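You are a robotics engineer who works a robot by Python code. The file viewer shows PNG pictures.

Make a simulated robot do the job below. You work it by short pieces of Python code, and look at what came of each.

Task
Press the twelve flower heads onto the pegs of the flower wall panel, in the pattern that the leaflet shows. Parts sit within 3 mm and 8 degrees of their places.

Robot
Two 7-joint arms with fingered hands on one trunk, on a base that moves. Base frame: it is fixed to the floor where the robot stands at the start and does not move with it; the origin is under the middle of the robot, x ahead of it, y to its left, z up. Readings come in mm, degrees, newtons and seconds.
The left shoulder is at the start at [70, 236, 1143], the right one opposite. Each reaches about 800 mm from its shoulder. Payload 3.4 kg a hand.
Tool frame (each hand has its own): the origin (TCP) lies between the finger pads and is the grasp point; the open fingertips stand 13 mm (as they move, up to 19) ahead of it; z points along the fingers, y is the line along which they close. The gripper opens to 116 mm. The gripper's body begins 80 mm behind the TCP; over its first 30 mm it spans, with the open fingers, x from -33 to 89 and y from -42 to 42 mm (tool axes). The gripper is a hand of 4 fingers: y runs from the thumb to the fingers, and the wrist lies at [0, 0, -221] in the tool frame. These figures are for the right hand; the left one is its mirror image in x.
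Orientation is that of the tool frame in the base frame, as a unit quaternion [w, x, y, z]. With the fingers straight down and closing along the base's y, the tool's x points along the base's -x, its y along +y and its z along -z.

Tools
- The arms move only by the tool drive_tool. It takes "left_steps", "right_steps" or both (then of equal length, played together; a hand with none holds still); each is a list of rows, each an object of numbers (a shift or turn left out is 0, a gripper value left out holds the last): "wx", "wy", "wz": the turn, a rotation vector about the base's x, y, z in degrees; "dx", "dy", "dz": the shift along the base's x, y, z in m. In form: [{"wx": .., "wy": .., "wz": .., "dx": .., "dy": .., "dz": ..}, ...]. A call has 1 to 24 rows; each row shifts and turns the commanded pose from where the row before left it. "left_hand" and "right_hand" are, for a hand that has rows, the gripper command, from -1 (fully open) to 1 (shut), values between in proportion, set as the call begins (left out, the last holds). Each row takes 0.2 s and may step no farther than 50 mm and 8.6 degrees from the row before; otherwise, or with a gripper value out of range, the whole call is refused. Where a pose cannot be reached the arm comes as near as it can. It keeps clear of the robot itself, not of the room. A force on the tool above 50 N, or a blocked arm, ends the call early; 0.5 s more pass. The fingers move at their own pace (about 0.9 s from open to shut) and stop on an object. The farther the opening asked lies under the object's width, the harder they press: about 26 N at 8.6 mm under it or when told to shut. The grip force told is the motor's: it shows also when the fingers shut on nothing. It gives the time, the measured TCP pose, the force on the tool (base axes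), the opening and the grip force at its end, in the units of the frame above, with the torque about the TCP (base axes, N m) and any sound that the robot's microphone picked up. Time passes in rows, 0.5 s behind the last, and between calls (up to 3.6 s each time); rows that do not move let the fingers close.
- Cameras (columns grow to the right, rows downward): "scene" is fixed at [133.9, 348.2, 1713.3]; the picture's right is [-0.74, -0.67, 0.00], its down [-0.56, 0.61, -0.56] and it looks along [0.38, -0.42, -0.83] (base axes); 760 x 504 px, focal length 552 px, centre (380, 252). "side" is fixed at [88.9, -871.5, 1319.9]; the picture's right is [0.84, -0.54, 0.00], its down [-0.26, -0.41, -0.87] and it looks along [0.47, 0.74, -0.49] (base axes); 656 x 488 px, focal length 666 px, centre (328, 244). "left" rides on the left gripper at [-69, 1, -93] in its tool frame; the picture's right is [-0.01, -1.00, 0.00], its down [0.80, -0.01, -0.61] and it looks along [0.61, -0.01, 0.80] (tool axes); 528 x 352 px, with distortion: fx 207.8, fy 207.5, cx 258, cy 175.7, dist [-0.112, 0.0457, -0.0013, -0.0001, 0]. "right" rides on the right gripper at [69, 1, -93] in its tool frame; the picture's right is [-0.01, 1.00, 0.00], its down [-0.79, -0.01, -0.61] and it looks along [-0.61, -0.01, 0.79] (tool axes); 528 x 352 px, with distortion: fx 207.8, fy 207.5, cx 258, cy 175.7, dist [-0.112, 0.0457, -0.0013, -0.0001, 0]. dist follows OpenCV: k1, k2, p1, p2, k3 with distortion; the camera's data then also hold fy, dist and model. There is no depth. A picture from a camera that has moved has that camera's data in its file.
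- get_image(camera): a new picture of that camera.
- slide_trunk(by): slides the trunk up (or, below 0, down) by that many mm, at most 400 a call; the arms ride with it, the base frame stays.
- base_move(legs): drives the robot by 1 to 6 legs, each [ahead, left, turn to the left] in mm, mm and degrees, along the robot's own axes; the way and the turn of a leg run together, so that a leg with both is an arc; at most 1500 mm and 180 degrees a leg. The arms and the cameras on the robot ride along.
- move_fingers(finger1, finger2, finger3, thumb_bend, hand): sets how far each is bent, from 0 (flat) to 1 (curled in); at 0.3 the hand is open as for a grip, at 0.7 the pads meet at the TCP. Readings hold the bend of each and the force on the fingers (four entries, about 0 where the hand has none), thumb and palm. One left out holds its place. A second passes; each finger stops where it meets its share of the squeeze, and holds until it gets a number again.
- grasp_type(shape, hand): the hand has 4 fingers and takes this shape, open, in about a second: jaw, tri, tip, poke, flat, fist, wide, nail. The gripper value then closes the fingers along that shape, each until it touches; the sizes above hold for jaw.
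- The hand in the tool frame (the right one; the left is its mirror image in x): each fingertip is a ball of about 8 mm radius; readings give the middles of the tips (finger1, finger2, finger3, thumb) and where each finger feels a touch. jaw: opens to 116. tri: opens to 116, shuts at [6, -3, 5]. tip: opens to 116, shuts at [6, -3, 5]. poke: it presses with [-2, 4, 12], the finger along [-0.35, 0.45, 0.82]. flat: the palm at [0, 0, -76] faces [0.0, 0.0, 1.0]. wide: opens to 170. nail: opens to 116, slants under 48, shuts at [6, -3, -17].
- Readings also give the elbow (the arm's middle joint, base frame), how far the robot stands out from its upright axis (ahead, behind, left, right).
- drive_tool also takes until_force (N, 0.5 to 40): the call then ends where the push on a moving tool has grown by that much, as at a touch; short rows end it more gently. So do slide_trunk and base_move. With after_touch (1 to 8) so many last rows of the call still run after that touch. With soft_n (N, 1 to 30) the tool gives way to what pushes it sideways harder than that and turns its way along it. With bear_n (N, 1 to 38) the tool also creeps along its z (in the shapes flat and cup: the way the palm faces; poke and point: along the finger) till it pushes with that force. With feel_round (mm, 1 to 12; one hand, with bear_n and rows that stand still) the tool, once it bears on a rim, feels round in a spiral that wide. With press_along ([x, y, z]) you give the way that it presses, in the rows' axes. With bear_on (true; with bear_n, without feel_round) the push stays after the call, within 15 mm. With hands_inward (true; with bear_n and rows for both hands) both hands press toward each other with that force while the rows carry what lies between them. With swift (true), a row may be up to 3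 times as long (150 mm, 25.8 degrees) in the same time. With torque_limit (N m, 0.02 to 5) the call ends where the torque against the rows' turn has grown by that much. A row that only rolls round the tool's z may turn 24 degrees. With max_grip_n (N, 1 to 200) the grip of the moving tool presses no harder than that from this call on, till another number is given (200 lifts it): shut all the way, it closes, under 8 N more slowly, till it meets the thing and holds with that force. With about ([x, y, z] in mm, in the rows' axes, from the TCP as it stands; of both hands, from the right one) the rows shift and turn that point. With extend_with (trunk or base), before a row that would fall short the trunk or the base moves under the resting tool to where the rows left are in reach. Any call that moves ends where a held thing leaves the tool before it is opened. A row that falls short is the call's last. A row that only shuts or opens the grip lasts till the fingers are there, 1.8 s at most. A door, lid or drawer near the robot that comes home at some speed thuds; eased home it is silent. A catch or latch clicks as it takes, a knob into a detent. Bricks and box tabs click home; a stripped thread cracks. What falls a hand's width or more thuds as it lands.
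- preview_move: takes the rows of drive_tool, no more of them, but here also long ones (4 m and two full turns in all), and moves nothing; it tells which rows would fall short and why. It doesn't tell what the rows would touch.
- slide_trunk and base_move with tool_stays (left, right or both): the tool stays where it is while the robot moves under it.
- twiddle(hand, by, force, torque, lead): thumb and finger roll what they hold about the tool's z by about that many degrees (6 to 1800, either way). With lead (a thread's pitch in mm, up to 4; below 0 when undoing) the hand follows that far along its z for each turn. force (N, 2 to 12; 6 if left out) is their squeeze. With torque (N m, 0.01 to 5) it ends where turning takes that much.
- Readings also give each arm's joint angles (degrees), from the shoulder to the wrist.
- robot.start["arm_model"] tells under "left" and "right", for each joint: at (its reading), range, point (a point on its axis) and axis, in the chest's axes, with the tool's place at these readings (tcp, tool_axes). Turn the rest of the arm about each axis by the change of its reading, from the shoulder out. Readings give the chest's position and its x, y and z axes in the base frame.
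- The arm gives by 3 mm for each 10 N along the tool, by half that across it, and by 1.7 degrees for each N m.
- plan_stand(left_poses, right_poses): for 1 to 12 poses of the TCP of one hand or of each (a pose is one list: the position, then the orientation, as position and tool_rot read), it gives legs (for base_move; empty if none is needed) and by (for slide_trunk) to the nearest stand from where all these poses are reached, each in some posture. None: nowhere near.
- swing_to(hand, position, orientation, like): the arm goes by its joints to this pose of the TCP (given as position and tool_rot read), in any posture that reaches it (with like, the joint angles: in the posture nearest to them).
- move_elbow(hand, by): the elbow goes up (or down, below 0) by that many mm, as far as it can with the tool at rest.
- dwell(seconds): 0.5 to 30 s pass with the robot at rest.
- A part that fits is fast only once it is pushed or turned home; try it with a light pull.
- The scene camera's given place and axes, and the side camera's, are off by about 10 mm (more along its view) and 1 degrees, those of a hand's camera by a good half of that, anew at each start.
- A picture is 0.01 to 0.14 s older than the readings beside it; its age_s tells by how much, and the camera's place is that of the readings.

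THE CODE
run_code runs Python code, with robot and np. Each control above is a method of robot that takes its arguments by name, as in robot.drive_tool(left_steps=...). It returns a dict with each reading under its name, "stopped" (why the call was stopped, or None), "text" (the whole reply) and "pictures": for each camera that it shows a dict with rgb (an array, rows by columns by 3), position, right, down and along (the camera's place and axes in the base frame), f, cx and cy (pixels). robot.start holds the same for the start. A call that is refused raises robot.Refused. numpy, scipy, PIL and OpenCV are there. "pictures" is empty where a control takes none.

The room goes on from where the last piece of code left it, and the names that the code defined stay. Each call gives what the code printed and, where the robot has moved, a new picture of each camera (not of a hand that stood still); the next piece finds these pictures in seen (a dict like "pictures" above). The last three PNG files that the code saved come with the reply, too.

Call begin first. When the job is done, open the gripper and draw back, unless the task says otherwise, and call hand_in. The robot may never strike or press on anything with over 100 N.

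Request:
begin()

```text
The code runs in /workdir/runs/start0.
clock: 0.0
left_position: [481.4, -24.6, 1116.5]
left_tool_rot: [-0.001, 0.0, 1.0, 0.001]
left_force: [-0.2, 0.7, -0.7]
left_ft_torque: [-0.01, -0.01, -0.01]
left_width: 116.2
left_grip_force: 0.1
left_shape: jaw
left_bend: [0.3, 0.3, 0.3, 0.3]
left_finger forces: [0.0, 0.0, 0.0, 0.0, 0.0, 0.0]
left_fingertips: [[-19.9, 65.7, 5.3], [18.8, 66.6, 5.6], [18.8, -66.4, 4.9], [-20.0, -65.8, 4.6]]
left_joint angles: [106.1, 2.3, -75.0, 63.4, -82.0, 110.8, -25.3]
left_elbow: [332.9, 217.1, 1227.8]
right_position: [350.7, -362.8, 1085.0]
right_tool_rot: [-0.001, 0.0, 1.0, 0.001]
right_force: [-0.2, 0.2, 0.2]
right_ft_torque: [0.0, 0.04, -0.02]
right_width: 116.0
right_grip_force: 0.0
right_shape: jaw
right_bend: [0.3, 0.3, 0.3, 0.3]
right_finger forces: [0.0, 0.1, 0.0, 0.0, 0.0, 0.1]
right_fingertips: [[18.5, 65.8, 5.9], [-18.7, 66.0, 5.2], [-18.8, -65.9, 4.5], [18.9, -66.9, 5.0]]
right_joint angles: [13.3, 118.7, 4.5, 118.1, -56.6, 92.3, 116.5]
right_elbow: [65.0, -477.0, 1278.0]
trunk travel left (down, up): [-650.0, 290.0]
robot x, y, heading: [-1.2, -0.5, -0.1]
stands out: [576.0, 263.0, 294.0, 553.0]
chest position: [3.4, -0.9, 1142.7]
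chest axes: [[1.0, 0.0, -0.0024], [0.0, 1.0, 0.0015], [0.0024, -0.0015, 1.0]]
at 0 s; pictures: scene, right, left, side
```

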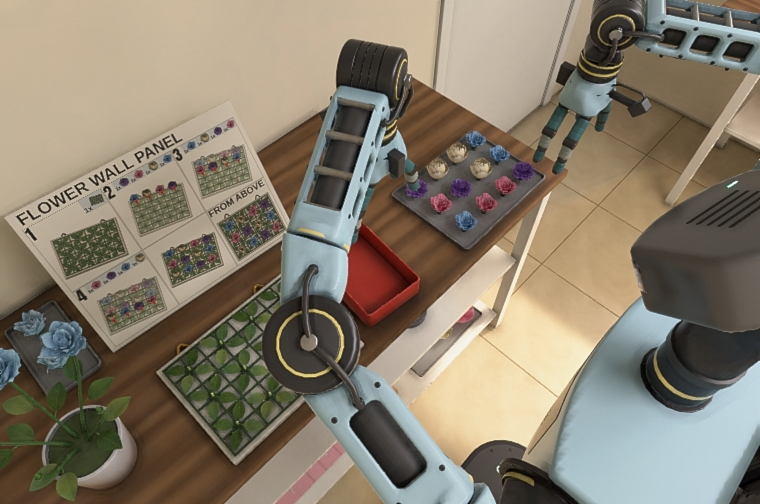

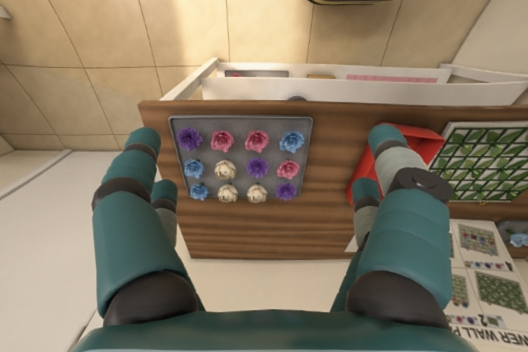

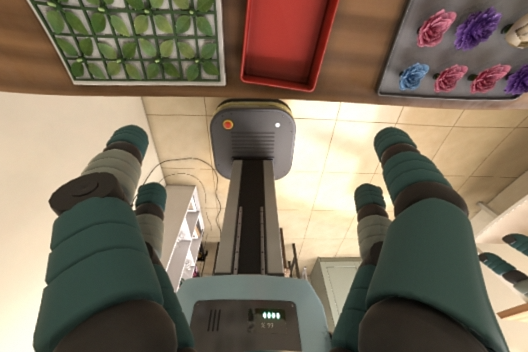

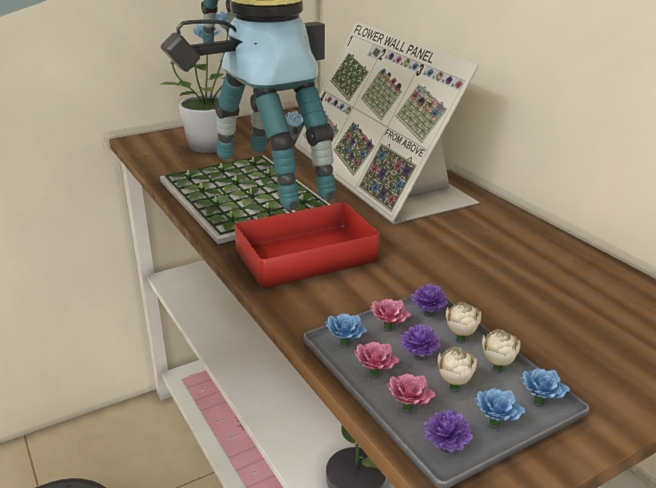

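```python
from PIL import Image
import cv2
s=robot.start
print(s.keys())
for k,v in s['pictures'].items():
    print(k,{a:b for a,b in v.items() if a!='rgb'})
print(s['arm_model'])
def up(rgb,box,sc,fn):
    im=Image.fromarray(rgb).crop(box)
    im=im.resize((int(im.width*sc),int(im.height*sc)),Image.LANCZOS); im.save(fn)
up(s['pictures']['scene']['rgb'],(0,90,320,370),4,'a.png')
up(s['pictures']['side']['rgb'],(280,10,500,240),5,'b.png')
```

```text
dict_keys(['stopped', 'text', 'clock', 'left_position', 'left_tool_rot', 'left_force', 'left_ft_torque', 'left_width', 'left_grip_force', 'left_shape', 'left_bend', 'left_finger forces', 'left_fingertips', 'left_joint angles', 'left_elbow', 'right_position', 'right_tool_rot', 'right_force', 'right_ft_torque', 'right_width', 'right_grip_force', 'right_shape', 'right_bend', 'right_finger forces', 'right_fingertips', 'right_joint angles', 'right_elbow', 'trunk travel left (down, up)', 'robot x, y, heading', 'stands out', 'chest position', 'chest axes', 'pictures', 'arm_model'])
scene {'position': array([ 133.9,  348.2, 1713.3]), 'right': array([-0.7402, -0.6723,  0.    ]), 'down': array([-0.5567,  0.6129, -0.5607]), 'along': array([ 0.377 , -0.4151, -0.828 ]), 'f': 551.6, 'cx': 380.0, 'cy': 252.0, 'age_s': 0.03}
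right {'position': array([ 282.1, -362.4, 1176.9]), 'right': array([ 9.2e-03,  1.0e+00, -4.0e-04]), 'down': array([ 0.7965, -0.007 ,  0.6047]), 'along': array([ 0.6047, -0.006 , -0.7965]), 'f': 207.8, 'cx': 258.0, 'cy': 175.7, 'fy': 207.5, 'dist': array([-1.12e-01,  4.57e-02, -1.30e-03, -1.00e-04,  0.00e+00]), 'model': 'radial', 'age_s': 0.045}
left {'position': array([ 549.5,  -23.7, 1208.1]), 'right': array([ 0.0085, -1.    , -0.    ]), 'down': array([-0.7941, -0.0068,  0.6078]), 'along': array([-0.6077, -0.0051, -0.7941]), 'f': 207.8, 'cx': 258.0, 'cy': 175.7, 'fy': 207.5, 'dist': array([-1.12e-01,  4.57e-02, -1.30e-03, -1.00e-04,  0.00e+00]), 'model': 'radial', 'age_s': 0.03}
side {'position': array([  88.9, -871.5, 1319.9]), 'right': array([ 0.8436, -0.5369,  0.    ]), 'down': array([-0.2611, -0.4103, -0.8737]), 'along': array([ 0.4691,  0.7371, -0.4864]), 'f': 665.5, 'cx': 328.0, 'cy': 244.0, 'age_s': 0.039}
{'left': {'at': [106.07, 2.29, -74.96, 63.35, -82.04, 110.82, -25.34], 'range': [[-66.0, 170.0], [-23.0, 147.0], [-147.0, 147.0], [2.0, 144.0], [-164.0, 164.0], [-115.0, 115.0], [-172.0, 172.0]], 'point': [[67.3, 170.9, 0.0], [67.3, 237.8, -0.1], [146.0, 241.1, 22.8], [328.7, 221.2, 83.6], [392.5, 152.6, 122.2], [474.8, -21.6, 196.3], [475.0, -21.7, 141.3]], 'axis': [[0.0, -1.0, 0.0015], [-0.2791, 0.0014, 0.9603], [-0.9595, -0.0403, -0.2788], [0.2794, -0.2607, -0.9241], [-0.3987, 0.844, -0.3586], [0.9038, 0.428, 0.0026], [-0.0038, 0.0019, 1.0]], 'slides': [False, False, False, False, False, False, False], 'tcp': [475.6, -22.0, -25.2], 'tool_axes': [[-1.0, 0.0, -0.0038], [0.0, 1.0, -0.0019], [0.0038, -0.0019, -1.0]]}, 'right': {'at': [13.27, 118.69, 4.5, 118.05, -56.55, 92.32, 116.46], 'range': [[-66.0, 170.0], [-23.0, 147.0], [-147.0, 147.0], [2.0, 144.0], [-164.0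, 164.0], [-115.0, 115.0], [-172.0, 172.0]], 'point': [[67.3, -167.5, 0.5], [67.3, -234.4, 0.6], [58.2, -306.3, 39.0], [64.2, -473.0, 137.2], [161.1, -451.4, 157.3], [345.6, -359.4, 166.1], [345.8, -359.5, 111.1]], 'axis': [[0.0, -1.0, 0.0015], [-0.9728, -0.0003, -0.2318], [-0.1113, -0.8765, 0.4684], [-0.279, 0.4799, 0.8318], [0.8941, 0.4458, 0.0427], [-0.4461, 0.895, -0.0033], [0.0035, -0.002, -1.0]], 'slides': [False, False, False, False, False, False, False], 'tcp': [346.4, -359.8, -55.4], 'tool_axes': [[-1.0, -0.0005, -0.0035], [-0.0005, 1.0, -0.002], [0.0035, -0.002, -1.0]]}}
at 0 s; pictures: a.png, b.png
```

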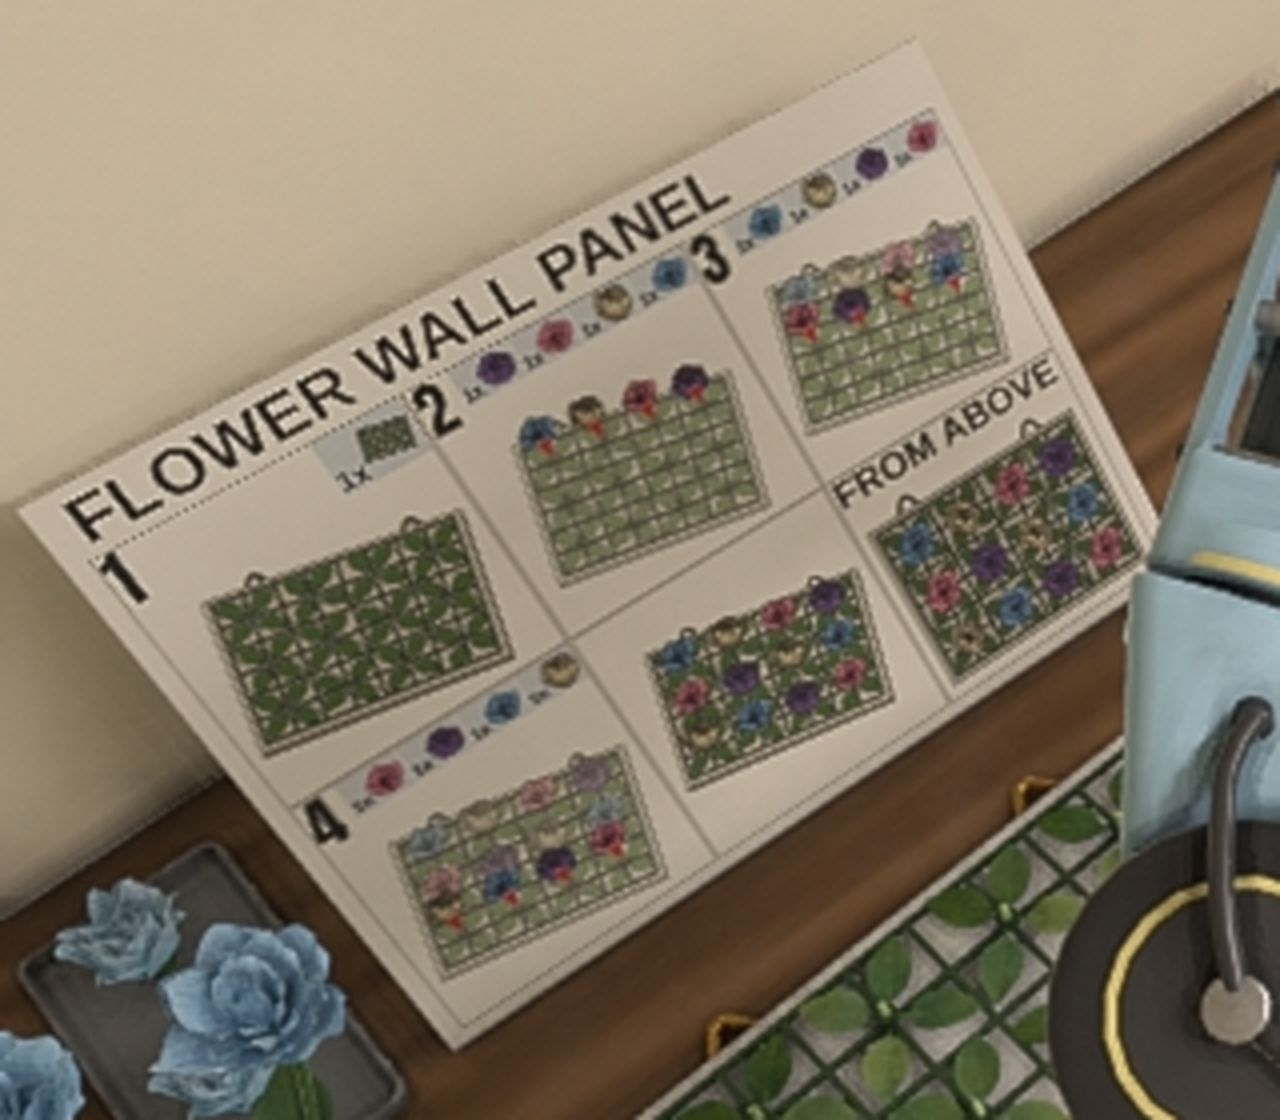

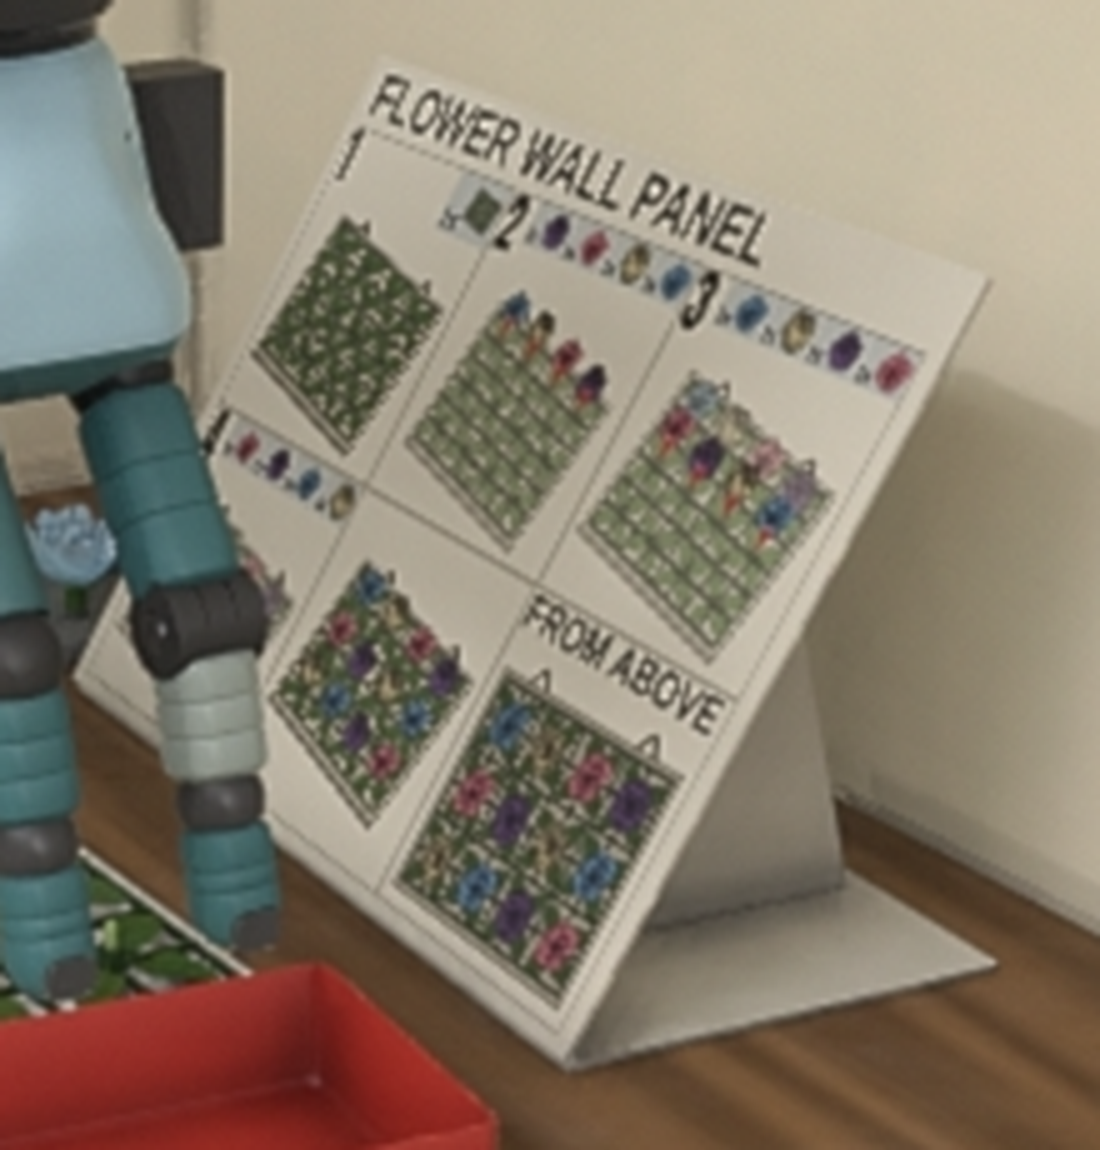

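```python
P=s['pictures']
up(P['side']['rgb'],(290,260,610,488),4,'a.png')
up(P['side']['rgb'],(150,130,400,300),5,'b.png')
up(P['left']['rgb'],(0,0,528,130),2.5,'c.png')
def ray(c,u,v):
    x=(u-c['cx'])/c['f']; y=(v-c['cy'])/c.get('fy',c['f'])
    if 'dist' in c:
        K=np.array([[c['f'],0,c['cx']],[0,c['fy'],c['cy']],[0,0,1]])
        p=cv2.undistortPointsIter(np.array([[[u,v]]],float),K,np.array(c['dist']),None,None,(cv2.TERM_CRITERIA_COUNT|cv2.TERM_CRITERIA_EPS,50,1e-9))[0,0]
        x,y=p
    d=np.array(c['along'])+x*np.array(c['right'])+y*np.array(c['down'])
    return np.array(c['position'],float),d/np.linalg.norm(d)
def onz(c,u,v,z):
    o,d=ray(c,u,v); return o+d*(z-o[2])/d[2]
def tri(obs):
    A=np.zeros((3,3));b=np.zeros(3);R=[]
    for c,u,v in obs:
        o,d=ray(c,u,v);M=np.eye(3)-np.outer(d,d);A+=M;b+=M@o;R.append((o,M))
    p=np.linalg.solve(A,b)
    return p,[round(float(np.linalg.norm(M@(p-o))),1) for o,M in R]
def proj(c,p):
    q=np.array(p,float)-c['position']; z=q@c['along']; x=q@c['right']/z; y=q@c['down']/z
    if 'dist' in c:
        k1,k2,p1,p2,k3=c['dist']; r2=x*x+y*y; g=1+k1*r2+k2*r2*r2+k3*r2**3
        x,y=x*g+2*p1*x*y+p2*(r2+2*x*x), y*g+p1*(r2+2*y*y)+2*p2*x*y
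    return np.array([c['cx']+c['f']*x,c['cy']+c.get('fy',c['f'])*y])
np.set_printoptions(precision=1,suppress=True)
print('blue near-left',tri([(P['scene'],465,220),(P['side'],346,326),(P['right'],292,141),(P['left'],414,75)]))
print('purple near-right',tri([(P['scene'],522,171),(P['side'],448,430),(P['right'],190,139)]))
print('blue far-right',tri([(P['scene'],474,139),(P['side'],545,383),(P['right'],198,191)]))
print('panel near-left corner',tri([(P['scene'],236,464),(P['side'],161,180),(P['left'],73,84)]))
print('panel near-right corner',tri([(P['side'],219,241),(P['left'],226,84)]))
print('tray near-left corner',tri([(P['scene'],467,249),(P['side'],305,337),(P['left'],377,95),(P['right'],313,117)]))
```

```text
blue near-left (array([ 478.1, -297.4,  809.3]), [14.1, 4.7, 2.5, 13.0])
purple near-right (array([ 473.2, -497.9,  795.6]), [11.0, 7.3, 6.1])
blue far-right (array([ 612.3, -505.4,  799.6]), [12.4, 9.1, 6.3])
panel near-left corner (array([457.5, 344.5, 784.7]), [6.2, 8.1, 4.0])
panel near-right corner (array([452.6,  36.5, 790.7]), [1.0, 1.0])
tray near-left corner (array([ 437.1, -256.7,  783.7]), [12.5, 6.5, 10.8, 2.3])
at 0 s; pictures: a.png, b.png, c.png
```

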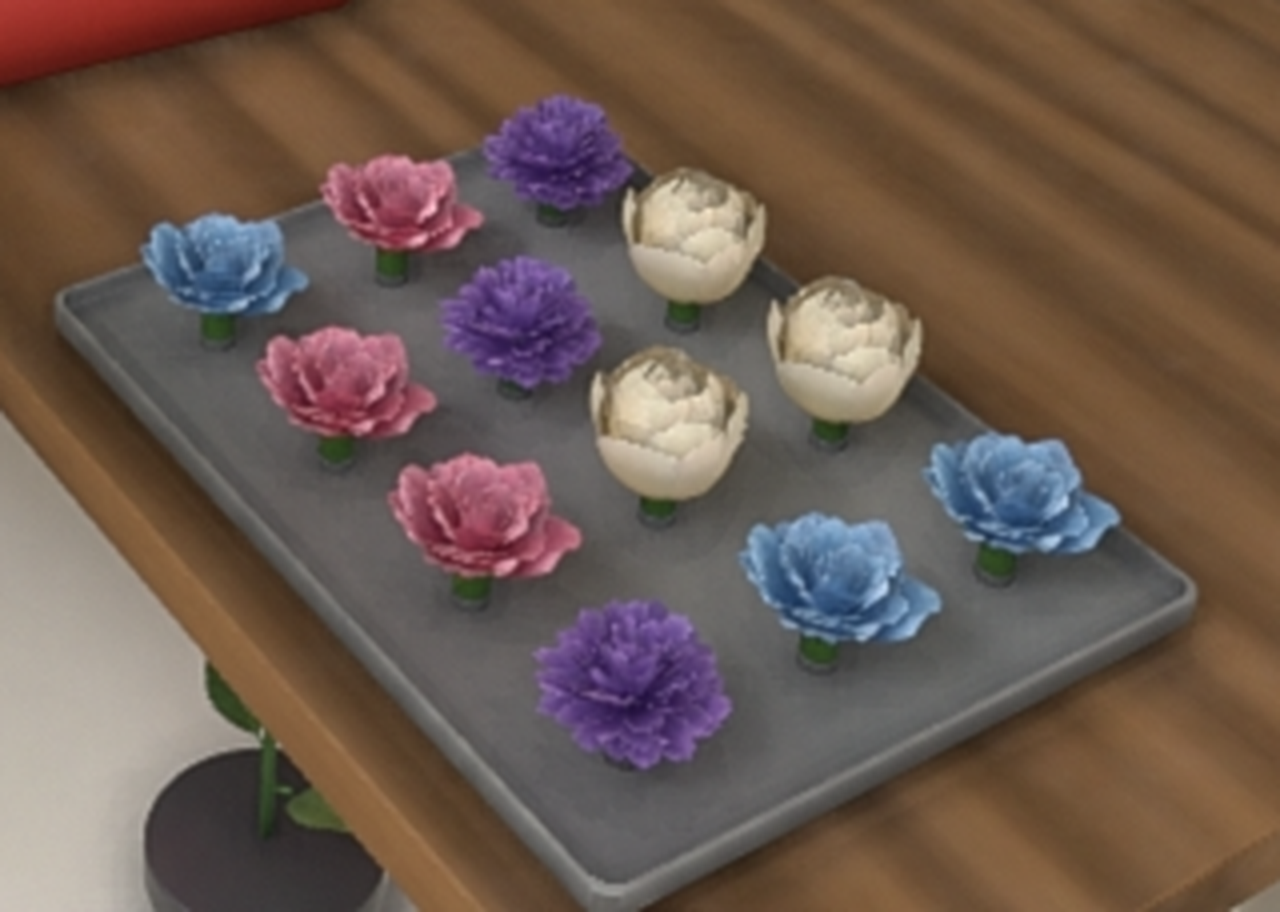

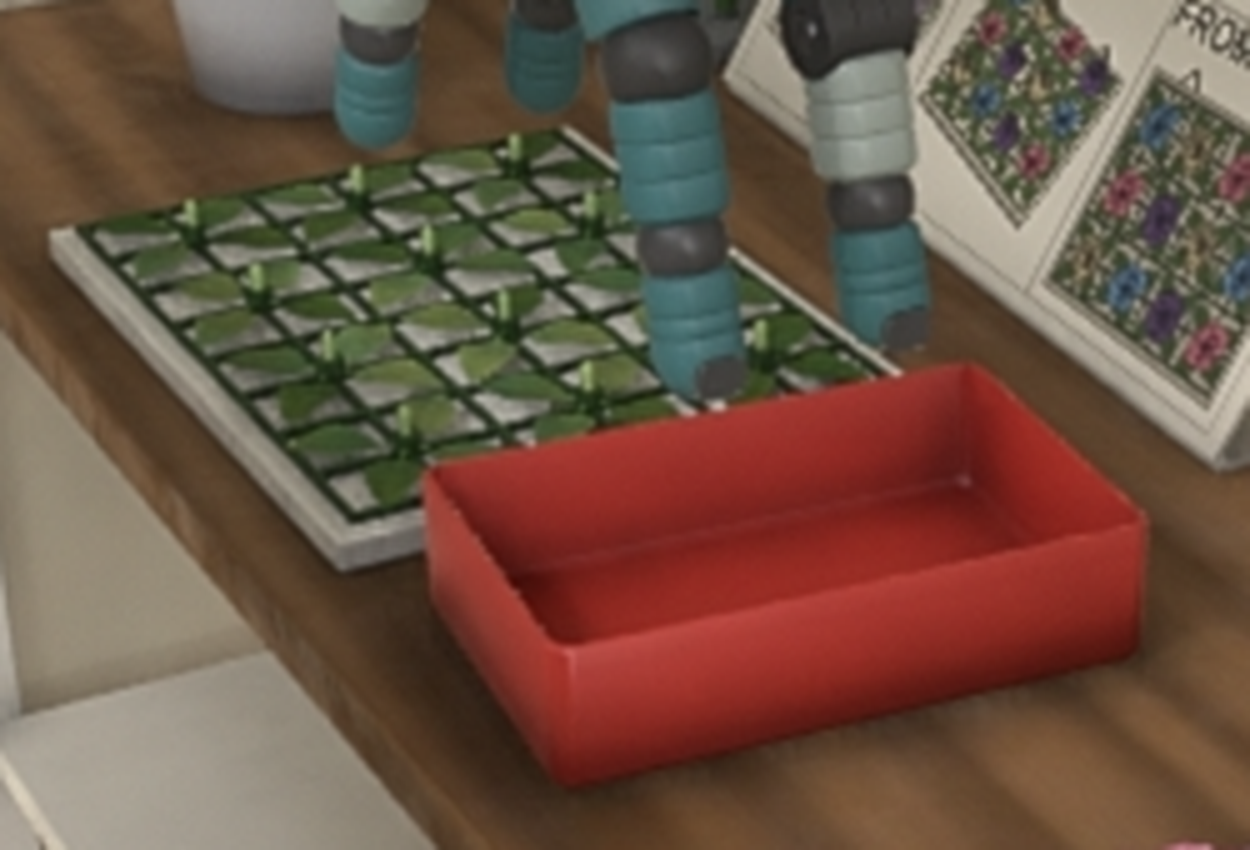

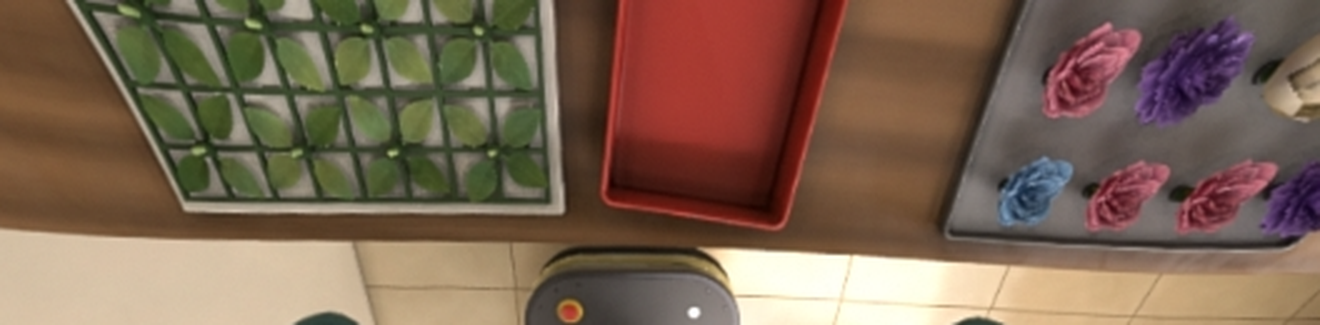

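```python
from scipy.spatial.transform import Rotation as Rot
def q2R(q): return Rot.from_quat([q[1],q[2],q[3],q[0]])
def R2q(R):
    x,y,z,w=R.as_quat(); return [float(w),float(x),float(y),float(z)]
DOWN=q2R([0,0,1,0])
def yaw(a): return Rot.from_euler('z',a,degrees=True)*DOWN
print('pot base',tri([(P['scene'],100,470),(P['side'],207,142)]))
print('leaflet tl',tri([(P['scene'],5,218),(P['side'],357,22)]))
print('leaflet tr',tri([(P['scene'],229,100),(P['side'],478,65)]))
print('leaflet bl',tri([(P['scene'],114,352),(P['side'],295,146)]))
print('leaflet br',onz(P['side'],393,223,778))
print('plant blue',tri([(P['scene'],62,340),(P['side'],212,33)]))
print('box',onz(P['side'],264,287,778),onz(P['side'],377,261,778), tri([(P['side'],264,260),(P['left'],314,91),(P['scene'],419,281)]))
print('panel far-left',tri([(P['scene'],155,373),(P['side'],263,155)]))
q=[0,0,1,0]
print(robot.plan_stand(right_poses=[[612,-505,800]+q,[650,310,810]+q,[475,-297,800]+q,[490,70,810]+q,[490,310,810]+q]))
print(robot.plan_stand(right_poses=[[612,-505,800]+q,[475,-297,800]+q,[612,-297,800]+q,[475,-505,800]+q]))
print(robot.plan_stand(right_poses=[[650,310,810]+q,[650,70,810]+q,[490,70,810]+q,[490,310,810]+q]))
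```

```text
pot base (array([620.5, 496.8, 778.7]), [11.1, 11.1])
leaflet tl (array([ 931.8,  349.1, 1033.6]), [9.8, 9.8])
leaflet tr (array([ 890.1,  -64.2, 1033. ]), [11.2, 11.2])
leaflet bl (array([780.6, 366.7, 778.5]), [8.6, 8.6])
leaflet br [750.  -47.6 778. ]
plant blue (array([ 635.8,  401. , 1049.4]), [12.4, 12.4])
box [ 459.4 -110.6  778. ] [ 647.7 -139.6  778. ] (array([ 450.9, -114.7,  822.3]), [9.9, 11.2, 15.9])
panel far-left (array([686.1, 340.2, 786.2]), [8.3, 8.3])
{'stopped': None, 'text': 'legs: [[150.0, 75.0, 0.0], [0.0, 0.0, 30.0]]\nby: 0.0', 'legs': [[150.0, 75.0, 0.0], [0.0, 0.0, 30.0]], 'by': 0.0, 'pictures': {}}
{'stopped': None, 'text': 'legs: [[150.0, -75.0, 0.0]]\nby: 0.0', 'legs': [[150.0, -75.0, 0.0]], 'by': 0.0, 'pictures': {}}
{'stopped': None, 'text': 'legs: [[150.0, 300.0, 0.0], [0.0, 0.0, 15.0]]\nby: 0.0', 'legs': [[150.0, 300.0, 0.0], [0.0, 0.0, 15.0]], 'by': 0.0, 'pictures': {}}
at 0 s; pictures: scene, side
```

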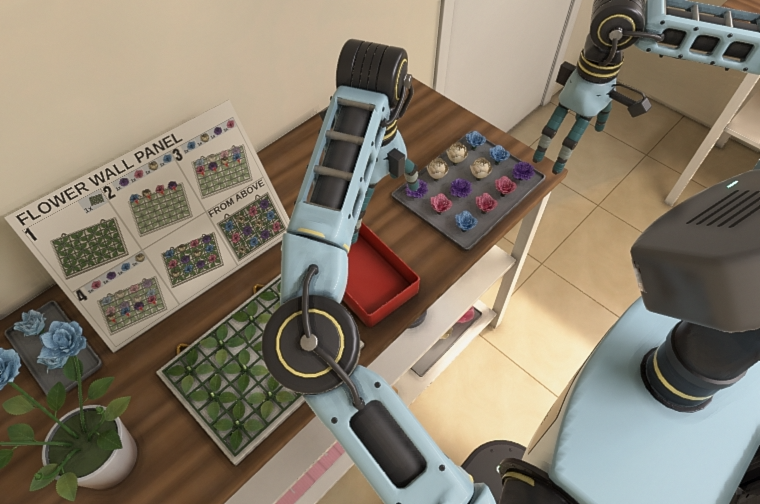

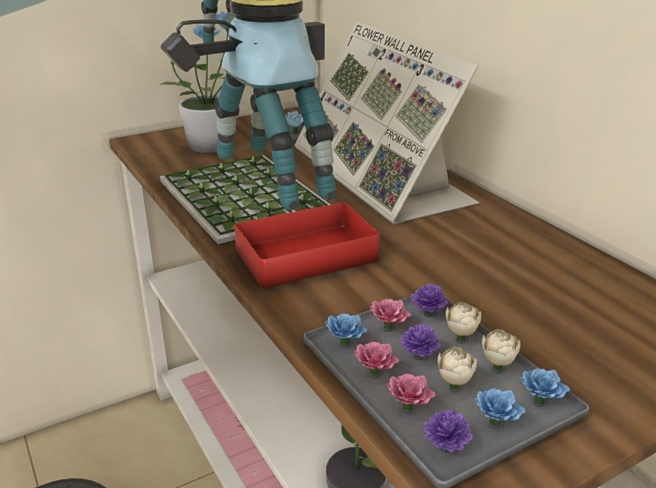

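```python
print('wall',onz(P['left'],143,100,0),onz(P['left'],163,180,0))
print('table left front',onz(P['side'],109,137,778),'right front',onz(P['scene'],567,172,778),onz(P['right'],139,101,778))
print('base front',onz(P['left'],252,100,200),onz(P['left'],252,100,100),onz(P['left'],210,125,200),onz(P['left'],296,125,200))
print('shelf',tri([(P['scene'],514,262),(P['right'],203,83)]),tri([(P['scene'],492,320),(P['right'],219,62)]))
last=dict(s)
def upd(r):
    global last
    last=r; return r
def pose(h='right'):
    return np.array(last[h+'_position'],float), q2R(last[h+'_tool_rot'])
def rows_to(p0,R0,p1,R1,step=40,astep=7.5,minrows=1):
    d=np.array(p1,float)-p0; w=np.degrees((R1*R0.inv()).as_rotvec())
    n=max(minrows,int(np.ceil(np.linalg.norm(d)/step)),int(np.ceil(np.linalg.norm(w)/astep)))
    return [dict(dx=d[0]/n/1000,dy=d[1]/n/1000,dz=d[2]/n/1000,wx=w[0]/n,wy=w[1]/n,wz=w[2]/n) for _ in range(n)]
def show(r=None,h='right'):
    r=r or last
    p,R=np.array(r[h+'_position']),q2R(r[h+'_tool_rot'])
    print(h,'t',r['clock'],'p',p,'rot',np.degrees((R*DOWN.inv()).as_rotvec()),'F',r[h+'_force'],'T',r[h+'_ft_torque'],'w',r[h+'_width'],'g',r[h+'_grip_force'],'stop',r['stopped'])
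def mv(p1,R1=None,h='right',step=40,quiet=False,**kw):
    p0,R0=pose(h)
    if R1 is None: R1=R0
    rows=rows_to(p0,R0,p1,R1,step)
    for i in range(0,len(rows),24):
        r=upd(robot.drive_tool(**{h+'_steps':rows[i:i+24]},**kw))
        if r['stopped']: break
    if not quiet or r['stopped']: show(r,h)
    return r
def pv(p1,R1=None,h='right'):
    p0,R0=pose(h)
    if R1 is None: R1=R0
    rows=rows_to(p0,R0,p1,R1)
    if len(rows)>24: rows=rows_to(p0,R0,p1,R1,step=100,astep=20)
    print(robot.preview_move(**{h+'_steps':rows})['text'])
pv([330,300,1120],DOWN,'left')
pv([250,400,1120],DOWN,'left')
```

```text
wall [183.3 654.    0. ] [-423.   691.4    0. ]
table left front [454.6 663.3 778. ] right front [ 392.9 -568.6  778. ] [ 399. -597.  778.]
base front [238.4   2.7 200. ] [207.5   5.3 100. ] [108.1 222.2 200. ] [ 111.3 -224.6  200. ]
shelf (array([ 449.8, -571.6,  357. ]), [12.8, 12.8]) (array([ 439.4, -567.2,  -12. ]), [1.5, 1.5])
every row is in reach
left fingertips at the last pose, as now bent (base frame): [[347.0, 367.0, 1115.0], [309.0, 367.0, 1115.0], [309.0, 235.0, 1115.0], [347.0, 235.0, 1115.0]]
left hand would fall short: row 11, 12, 13 (row 11: joint 1, 6 at its end (1 is at the shoulder); short by 19.0 mm and 0.0 degrees; another posture of the arm reaches the last pose; with extend_with the robot looks for a place from which the rows are in reach)
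left fingertips at the last pose, as now bent (base frame): [[267.0, 467.0, 1115.0], [229.0, 467.0, 1115.0], [229.0, 335.0, 1115.0], [267.0, 335.0, 1115.0]]
at 0 s; pictures: scene, side
```

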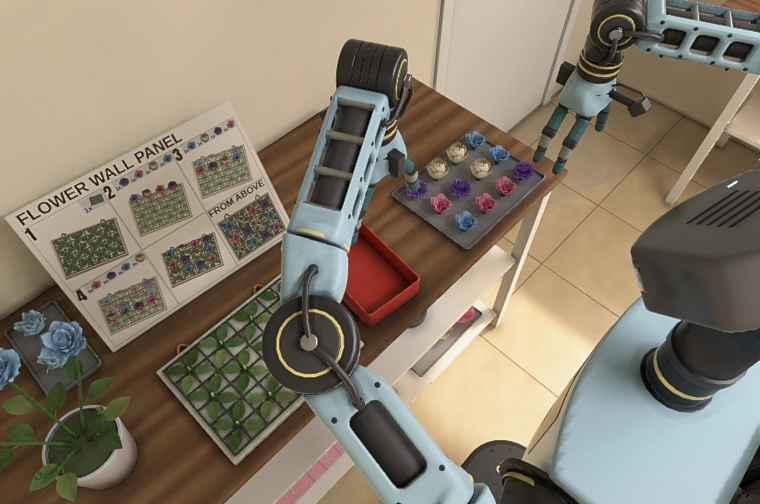

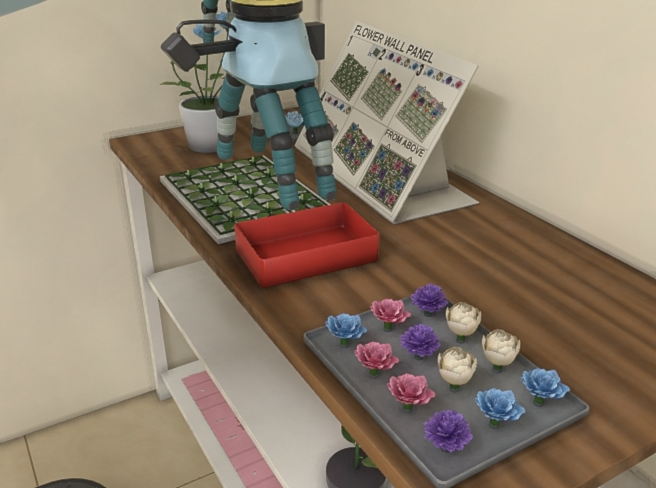

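```python
mv([330,300,1120],DOWN,'left')
shots=[]
def snap(cam='right',tag=''):
    r=robot.get_image(camera=cam)
    c=r['pictures'][cam]; c=dict(c); c['tag']=tag
    if cam in('left','right'):
        c['tp']=np.array(last[cam+'_position'],float); c['tR']=q2R(last[cam+'_tool_rot'])
    c['cam']=cam
    shots.append(c); return c
mv([450,-400,920],DOWN)
c=snap(); print(len(shots)-1, last['right_joint angles'])
up(c['rgb'],(0,0,528,352),2.5,'a.png')
```

```text
left t 2.5 p [ 329.4  299.  1120.2] rot [-0.2 -0.1  0.1] F [0.8, -0.2, 0.0] T [-0.02, -0.01, -0.01] w 116.2 g 0.0 stop None
right t 4.0 p [ 446.3 -400.2  919.1] rot [0.1 0.2 0. ] F [-0.3, -0.2, 0.0] T [0.03, 0.01, 0.01] w 116.0 g 0.1 stop None
0 [-30.8, 121.8, 13.2, 101.6, -65.4, 65.6, 108.5]
at 4 s; pictures: scene, right, left, side, a.png
```

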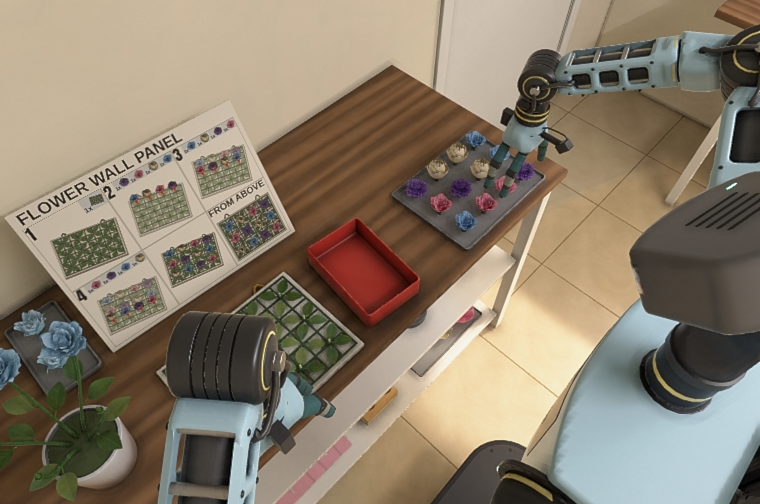

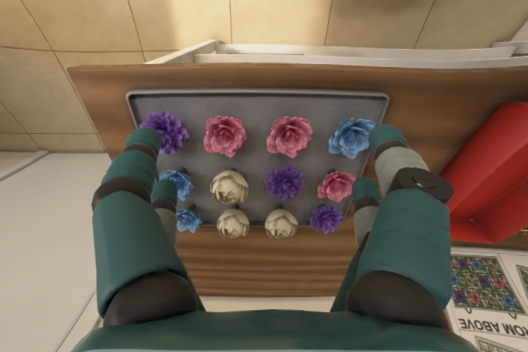

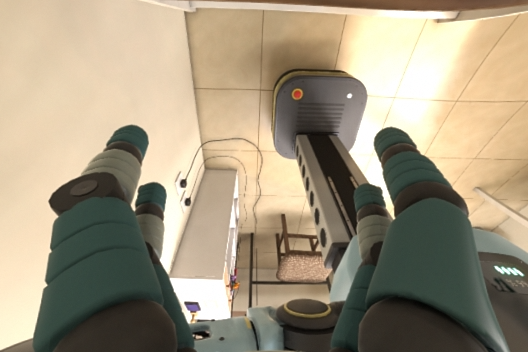

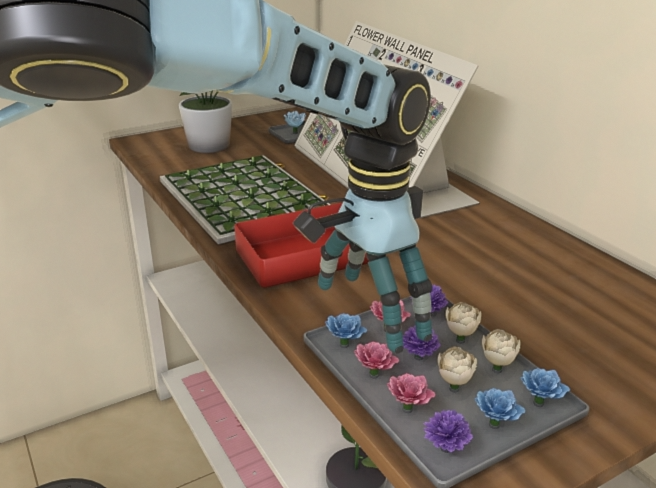

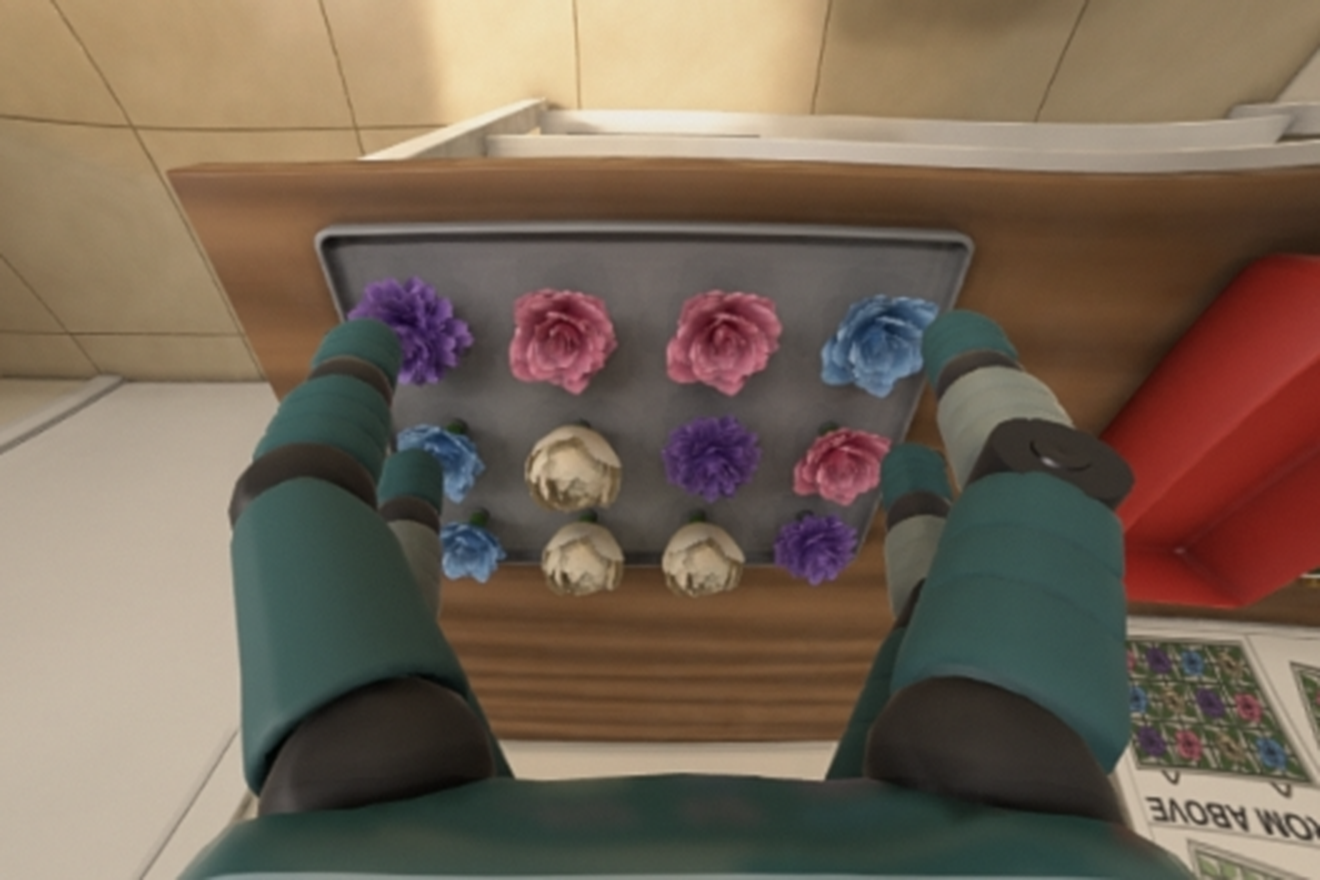

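```python
AM=s['arm_model']
def fk(h,q,chest=None,axes=None):
    m=AM[h]; R=Rot.identity(); t=np.zeros(3); pts=[]
    for i in range(7):
        p=np.array(m['point'][i]);a=np.array(m['axis'][i]);a=a/np.linalg.norm(a)
        pts.append(R.apply(p)+t)
        Ri=Rot.from_rotvec(a*np.radians(q[i]-m['at'][i]))
        t=t+R.apply(p-Ri.apply(p)); R=R*Ri
    tcp=R.apply(m['tcp'])+t
    Rt=R*Rot.from_matrix(np.array(m['tool_axes']).T)
    c=np.array(last['chest position'] if chest is None else chest); A=Rot.from_matrix(np.array(last['chest axes']).T) if axes is None else axes
    return A.apply(tcp)+c, A*Rt, A.apply(np.array(pts))+c
print(last['left_joint angles'],last['left_elbow'],last['stands out'])
p,R,pts=fk('left',last['left_joint angles']);print(p,R2q(R),pts)
for q in ([0,10,0,20,0,0,0],[0,10,0,90,0,0,0],[0,10,0,90,-90,90,0],[-30,10,0,100,-90,70,0],[20,10,0,70,-90,90,0]):
    p,R,pts=fk('left',q);print(q,p,'z',R.apply([0,0,1]).round(2)*100,'x',R.apply([1,0,0]).round(2)*100,'elbow',pts[3],'wrist',pts[5])
cl=seen['left']
for uv in [(275,90),(290,72),(325,70),(358,78),(367,100),(357,150),(274,140)]:
    print(uv,onz(cl,*uv,200),onz(cl,*uv,100))
```

```text
[128.7, 76.7, -90.9, 122.0, -61.1, 115.3, -38.1] [140.5, 496.1, 1200.0] [493.0, 263.0, 561.0, 538.0]
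[ 325.7  301.2 1119.5] [0.0015783985341189747, -0.0002201446095673623, 0.9999982097785106, -0.0010201147937080853] [[  68.8  170.5 1141.7]
 [  68.8  237.4 1141.6]
 [  83.5  317.2 1153.3]
 [ 140.   497.  1197.7]
 [ 210.1  448.2 1252. ]
 [ 325.1  301.6 1341. ]
 [ 325.2  301.5 1286. ]]
[0, 10, 0, 20, 0, 0, 0] [250.5 371.  376.6] z [ 34.  16. -93.] x [-0. 99. 17.] elbow [ 97.6 284.4 872.2] wrist [174.6 335.2 581.5]
[0, 10, 0, 90, 0, 0, 0] [622.7 289.3 844.2] z [100.  -0.   0.] x [-0. 99. 17.] elbow [ 97.6 284.4 872.2] wrist [401.2 289.3 844.1]
[0, 10, 0, 90, -90, 90, 0] [401.2  71.2 806.1] z [ -0. -99. -17.] x [ -0. -17.  99.] elbow [ 97.6 284.4 872.2] wrist [401.2 289.4 844.1]
[-30, 10, 0, 100, -90, 70, 0] [287.5  72.7 706. ] z [ 24. -94. -26.] x [ 33. -17.  93.] elbow [-40.9 284.5 893.9] wrist [234.5 280.  763. ]
[20, 10, 0, 70, -90, 90, 0] [504.   88.9 835.9] z [  6. -99. -16.] x [  0. -16.  99.] elbow [188.  284.4 898.3] wrist [490.9 307.1 871.6]
(275, 90) [137.7 216.7 200. ] [112.1 208.4 100. ]
(290, 72) [219.3 152.8 200. ] [201.7 138.3 100. ]
(325, 70) [232.4  -5.7 200. ] [216.1 -35.9 100. ]
(358, 78) [ 203.8 -168.3  200. ] [ 184.7 -214.6  100. ]
(367, 100) [ 103.3 -242.9  200. ] [  74.2 -296.5  100. ]
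(357, 150) [-182.2 -273.2  200. ] [-239.4 -329.8  100. ]
(274, 140) [-127.3  207.7  200. ] [-179.1  198.6  100. ]
at 4 s; pictures: none, as the robot has not moved
```

```python
def horiz(psi,pitch=0):
    return Rot.from_euler('z',psi,degrees=True)*Rot.from_euler('y',-90-pitch,degrees=True)*DOWN
print(horiz(0).as_matrix())
p0,R0=pose('left')
Rm=Rot.from_euler('z',-55,degrees=True)*Rot.from_euler('y',-45,degrees=True)*DOWN
rows=rows_to(p0,R0,[320,150,980],Rm,60,10)+rows_to(np.array([320,150,980.]),Rm,[285,110,820],horiz(-55),60,10)
print(len(rows),robot.preview_move(left_steps=rows)['text'])
```

```text
[[-0.  0.  1.]
 [ 0.  1.  0.]
 [-1.  0. -0.]]
12 left hand would fall short: row 4, 5, 6, 7, 8, 9, 10, 11, 12 (row 4: joint 4 at its end (1 is at the shoulder); short by 27.0 mm and 9.0 degrees; another posture of the arm reaches the last pose; with extend_with the robot looks for a place from which the rows are in reach)
left fingertips at the last pose, as now bent (base frame): [[340.0, 145.0, 840.0], [340.0, 145.0, 802.0], [232.0, 69.0, 802.0], [232.0, 69.0, 840.0]]
at 4 s; pictures: scene, side
```

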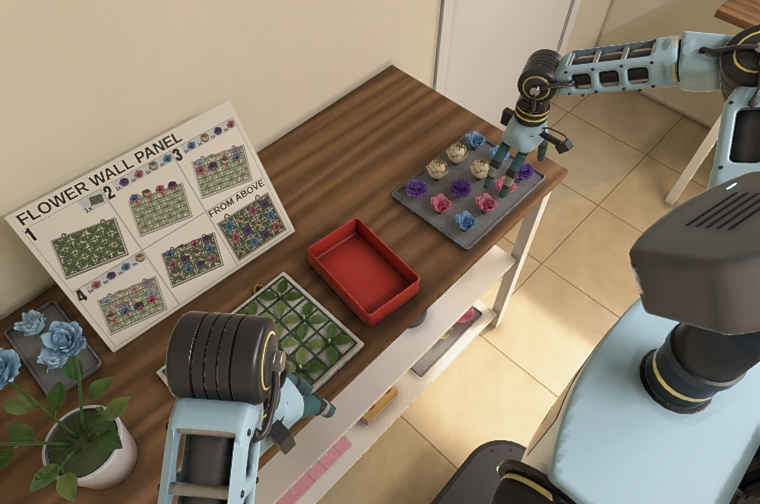

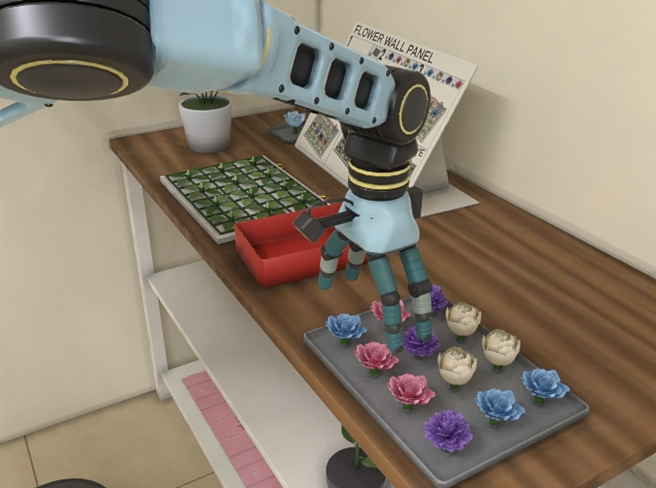

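```python
from scipy.optimize import least_squares
def ik(h,p,R,q0,chest=None,axes=None,w=0.05):
    rg=np.array(AM[h]['range']); q0=np.clip(np.array(q0,float),rg[:,0]+3.1,rg[:,1]-3.1)
    def f(q):
        pp,RR,_=fk(h,q,chest,axes)
        return np.r_[pp-p,200*(RR*R.inv()).as_rotvec(),w*(q-q0)]
    r=least_squares(f,q0,bounds=(rg[:,0]+3,rg[:,1]-3))
    return r.x,np.linalg.norm(r.fun[:6])
for q0 in ([-30,20,-30,100,0,40,0],[-30,20,-30,100,-90,40,0],[-20,40,-30,100,-60,40,-60]):
    q,e=ik('left',np.array([285,110,820.]),horiz(-55),q0); print(q,e,fk('left',q)[2][3])
qa=np.array(last['left_joint angles'])
for t in np.linspace(0,1,11):
    p,R,pts=fk('left',qa+(q-qa)*t); print(round(t,1),p,'wrist',pts[5],'elbow',pts[3])
```

```text
[-27.1  67.3 -42.3 120.3  28.9  36.6  84.4] 0.1186237627310336 [  31.5  482.  1021.7]
[-44.6  52.2 -18.8 120.3  -4.5  33.2 111.6] 0.13096050796343828 [-34.6 447.6 997.6]
[ -22.9   68.9  -47.3  120.3 -147.4  -37.7  -98.5] 0.11179610704933632 [  40.8  484.8 1024.8]
0.0 [ 325.7  301.2 1119.5] wrist [ 325.1  301.6 1341. ] elbow [ 140.   497.  1197.7]
0.1 [ 380.2  269.6 1069.7] wrist [ 360.   297.9 1288.4] elbow [ 154.6  495.7 1180.5]
0.2 [ 425.6  241.3 1018.8] wrist [ 384.1  294.6 1229.7] elbow [ 164.8  494.5 1159.4]
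0.3 [459.2 215.7 968.8] wrist [ 396.4  291.8 1167.1] elbow [ 169.6  493.2 1135.4]
0.4 [478.9 192.1 922. ] wrist [ 396.2  289.6 1102.9] elbow [ 168.1  491.9 1110.1]
0.5 [483.2 170.6 880.6] wrist [ 383.3  288.  1039.6] elbow [ 160.   490.6 1085.2]
0.6 [471.6 151.3 846.8] wrist [358.1 287.1 979.8] elbow [ 145.3  489.4 1062.5]
0.7 [444.5 134.7 822.4] wrist [321.4 287.  925.9] elbow [ 124.8  488.2 1043.7]
0.8 [402.9 121.6 809.1] wrist [274.6 287.6 880.1] elbow [  99.5  487.  1030.4]
0.9 [348.8 113.  808. ] wrist [219.4 289.1 844.3] elbow [  70.9  485.9 1023.8]
1.0 [285. 110. 820.] wrist [157.9 291.4 820.2] elbow [  40.8  484.8 1024.8]
at 4 s; pictures: none, as the robot has not moved
```

```python
p0,R0=pose('left')
pm=np.array([300,290,800.])
r1=rows_to(p0,R0,pm,yaw(-30),45,7.5); r2=rows_to(pm,yaw(-30),[285,110,820],horiz(-55),45,7.5)
print(len(r1),len(r2)); t=robot.preview_move(left_steps=r1+r2)['text']; print(t)
if t.startswith('every'):
    upd(robot.drive_tool(left_steps=r1)); show(h='left')
    if not last['stopped']:
        upd(robot.drive_tool(left_steps=r2)); show(h='left')
    print(last['left_joint angles'],last['left_elbow'],last['stands out'])
```

```text
8 13
left hand would fall short: row 11, 12, 13, 14, 15, 16, 17, 18 (row 11: joint 4 at its end (1 is at the shoulder); short by 14.0 mm and 7.0 degrees; another posture of the arm reaches the last pose; with extend_with the robot looks for a place from which the rows are in reach)
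left fingertips at the last pose, as now bent (base frame): [[339.0, 145.0, 839.0], [339.0, 145.0, 801.0], [231.0, 70.0, 801.0], [231.0, 70.0, 839.0]]
at 4 s; pictures: scene, side
```

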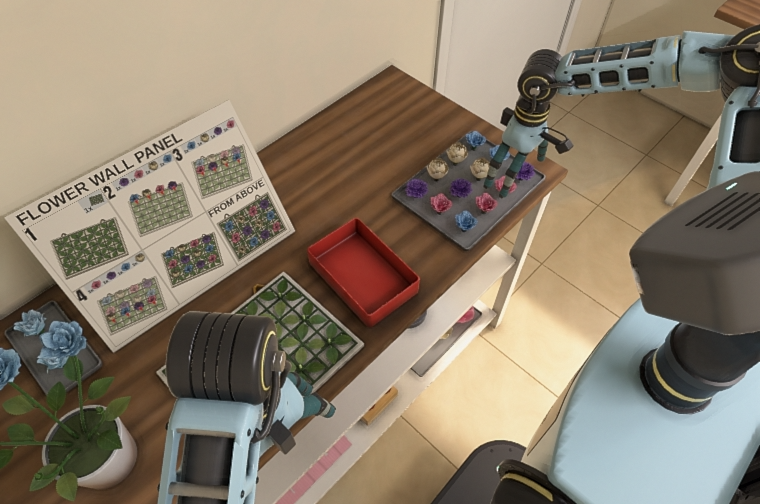

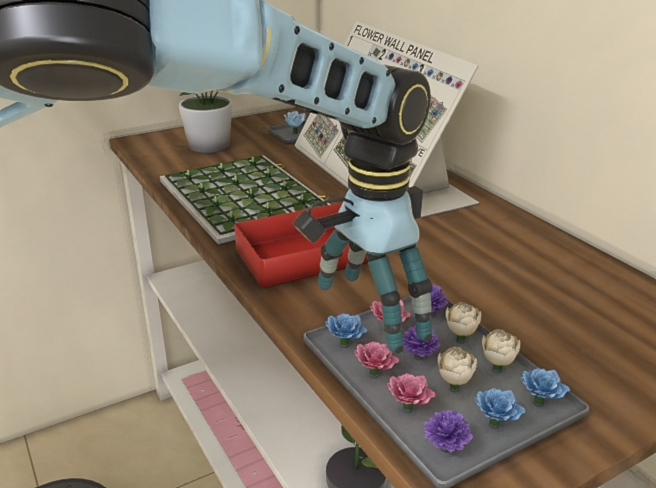

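```python
p0,R0=pose('left')
pm=np.array([300,290,690.])
r1=rows_to(p0,R0,pm,yaw(-30),45,7.5); r2=rows_to(pm,yaw(-30),[285,110,790],horiz(-55),45,7.5)
print(len(r1),len(r2)); t=robot.preview_move(left_steps=r1+r2)['text']; print(t)
if t.startswith('every'):
    upd(robot.drive_tool(left_steps=r1)); show(h='left')
    if not last['stopped']:
        upd(robot.drive_tool(left_steps=r2)); show(h='left')
    print(last['left_joint angles'],last['left_elbow'],last['stands out'])
```

```text
10 13
left hand would fall short: row 15 (row 15: joint 5 at its end (1 is at the shoulder); short by 3.0 mm and 1.0 degrees; another posture of the arm reaches the last pose; with extend_with the robot looks for a place from which the rows are in reach)
left fingertips at the last pose, as now bent (base frame): [[340.0, 145.0, 810.0], [340.0, 145.0, 772.0], [231.0, 70.0, 772.0], [231.0, 70.0, 810.0]]
at 4 s; pictures: scene, side
```

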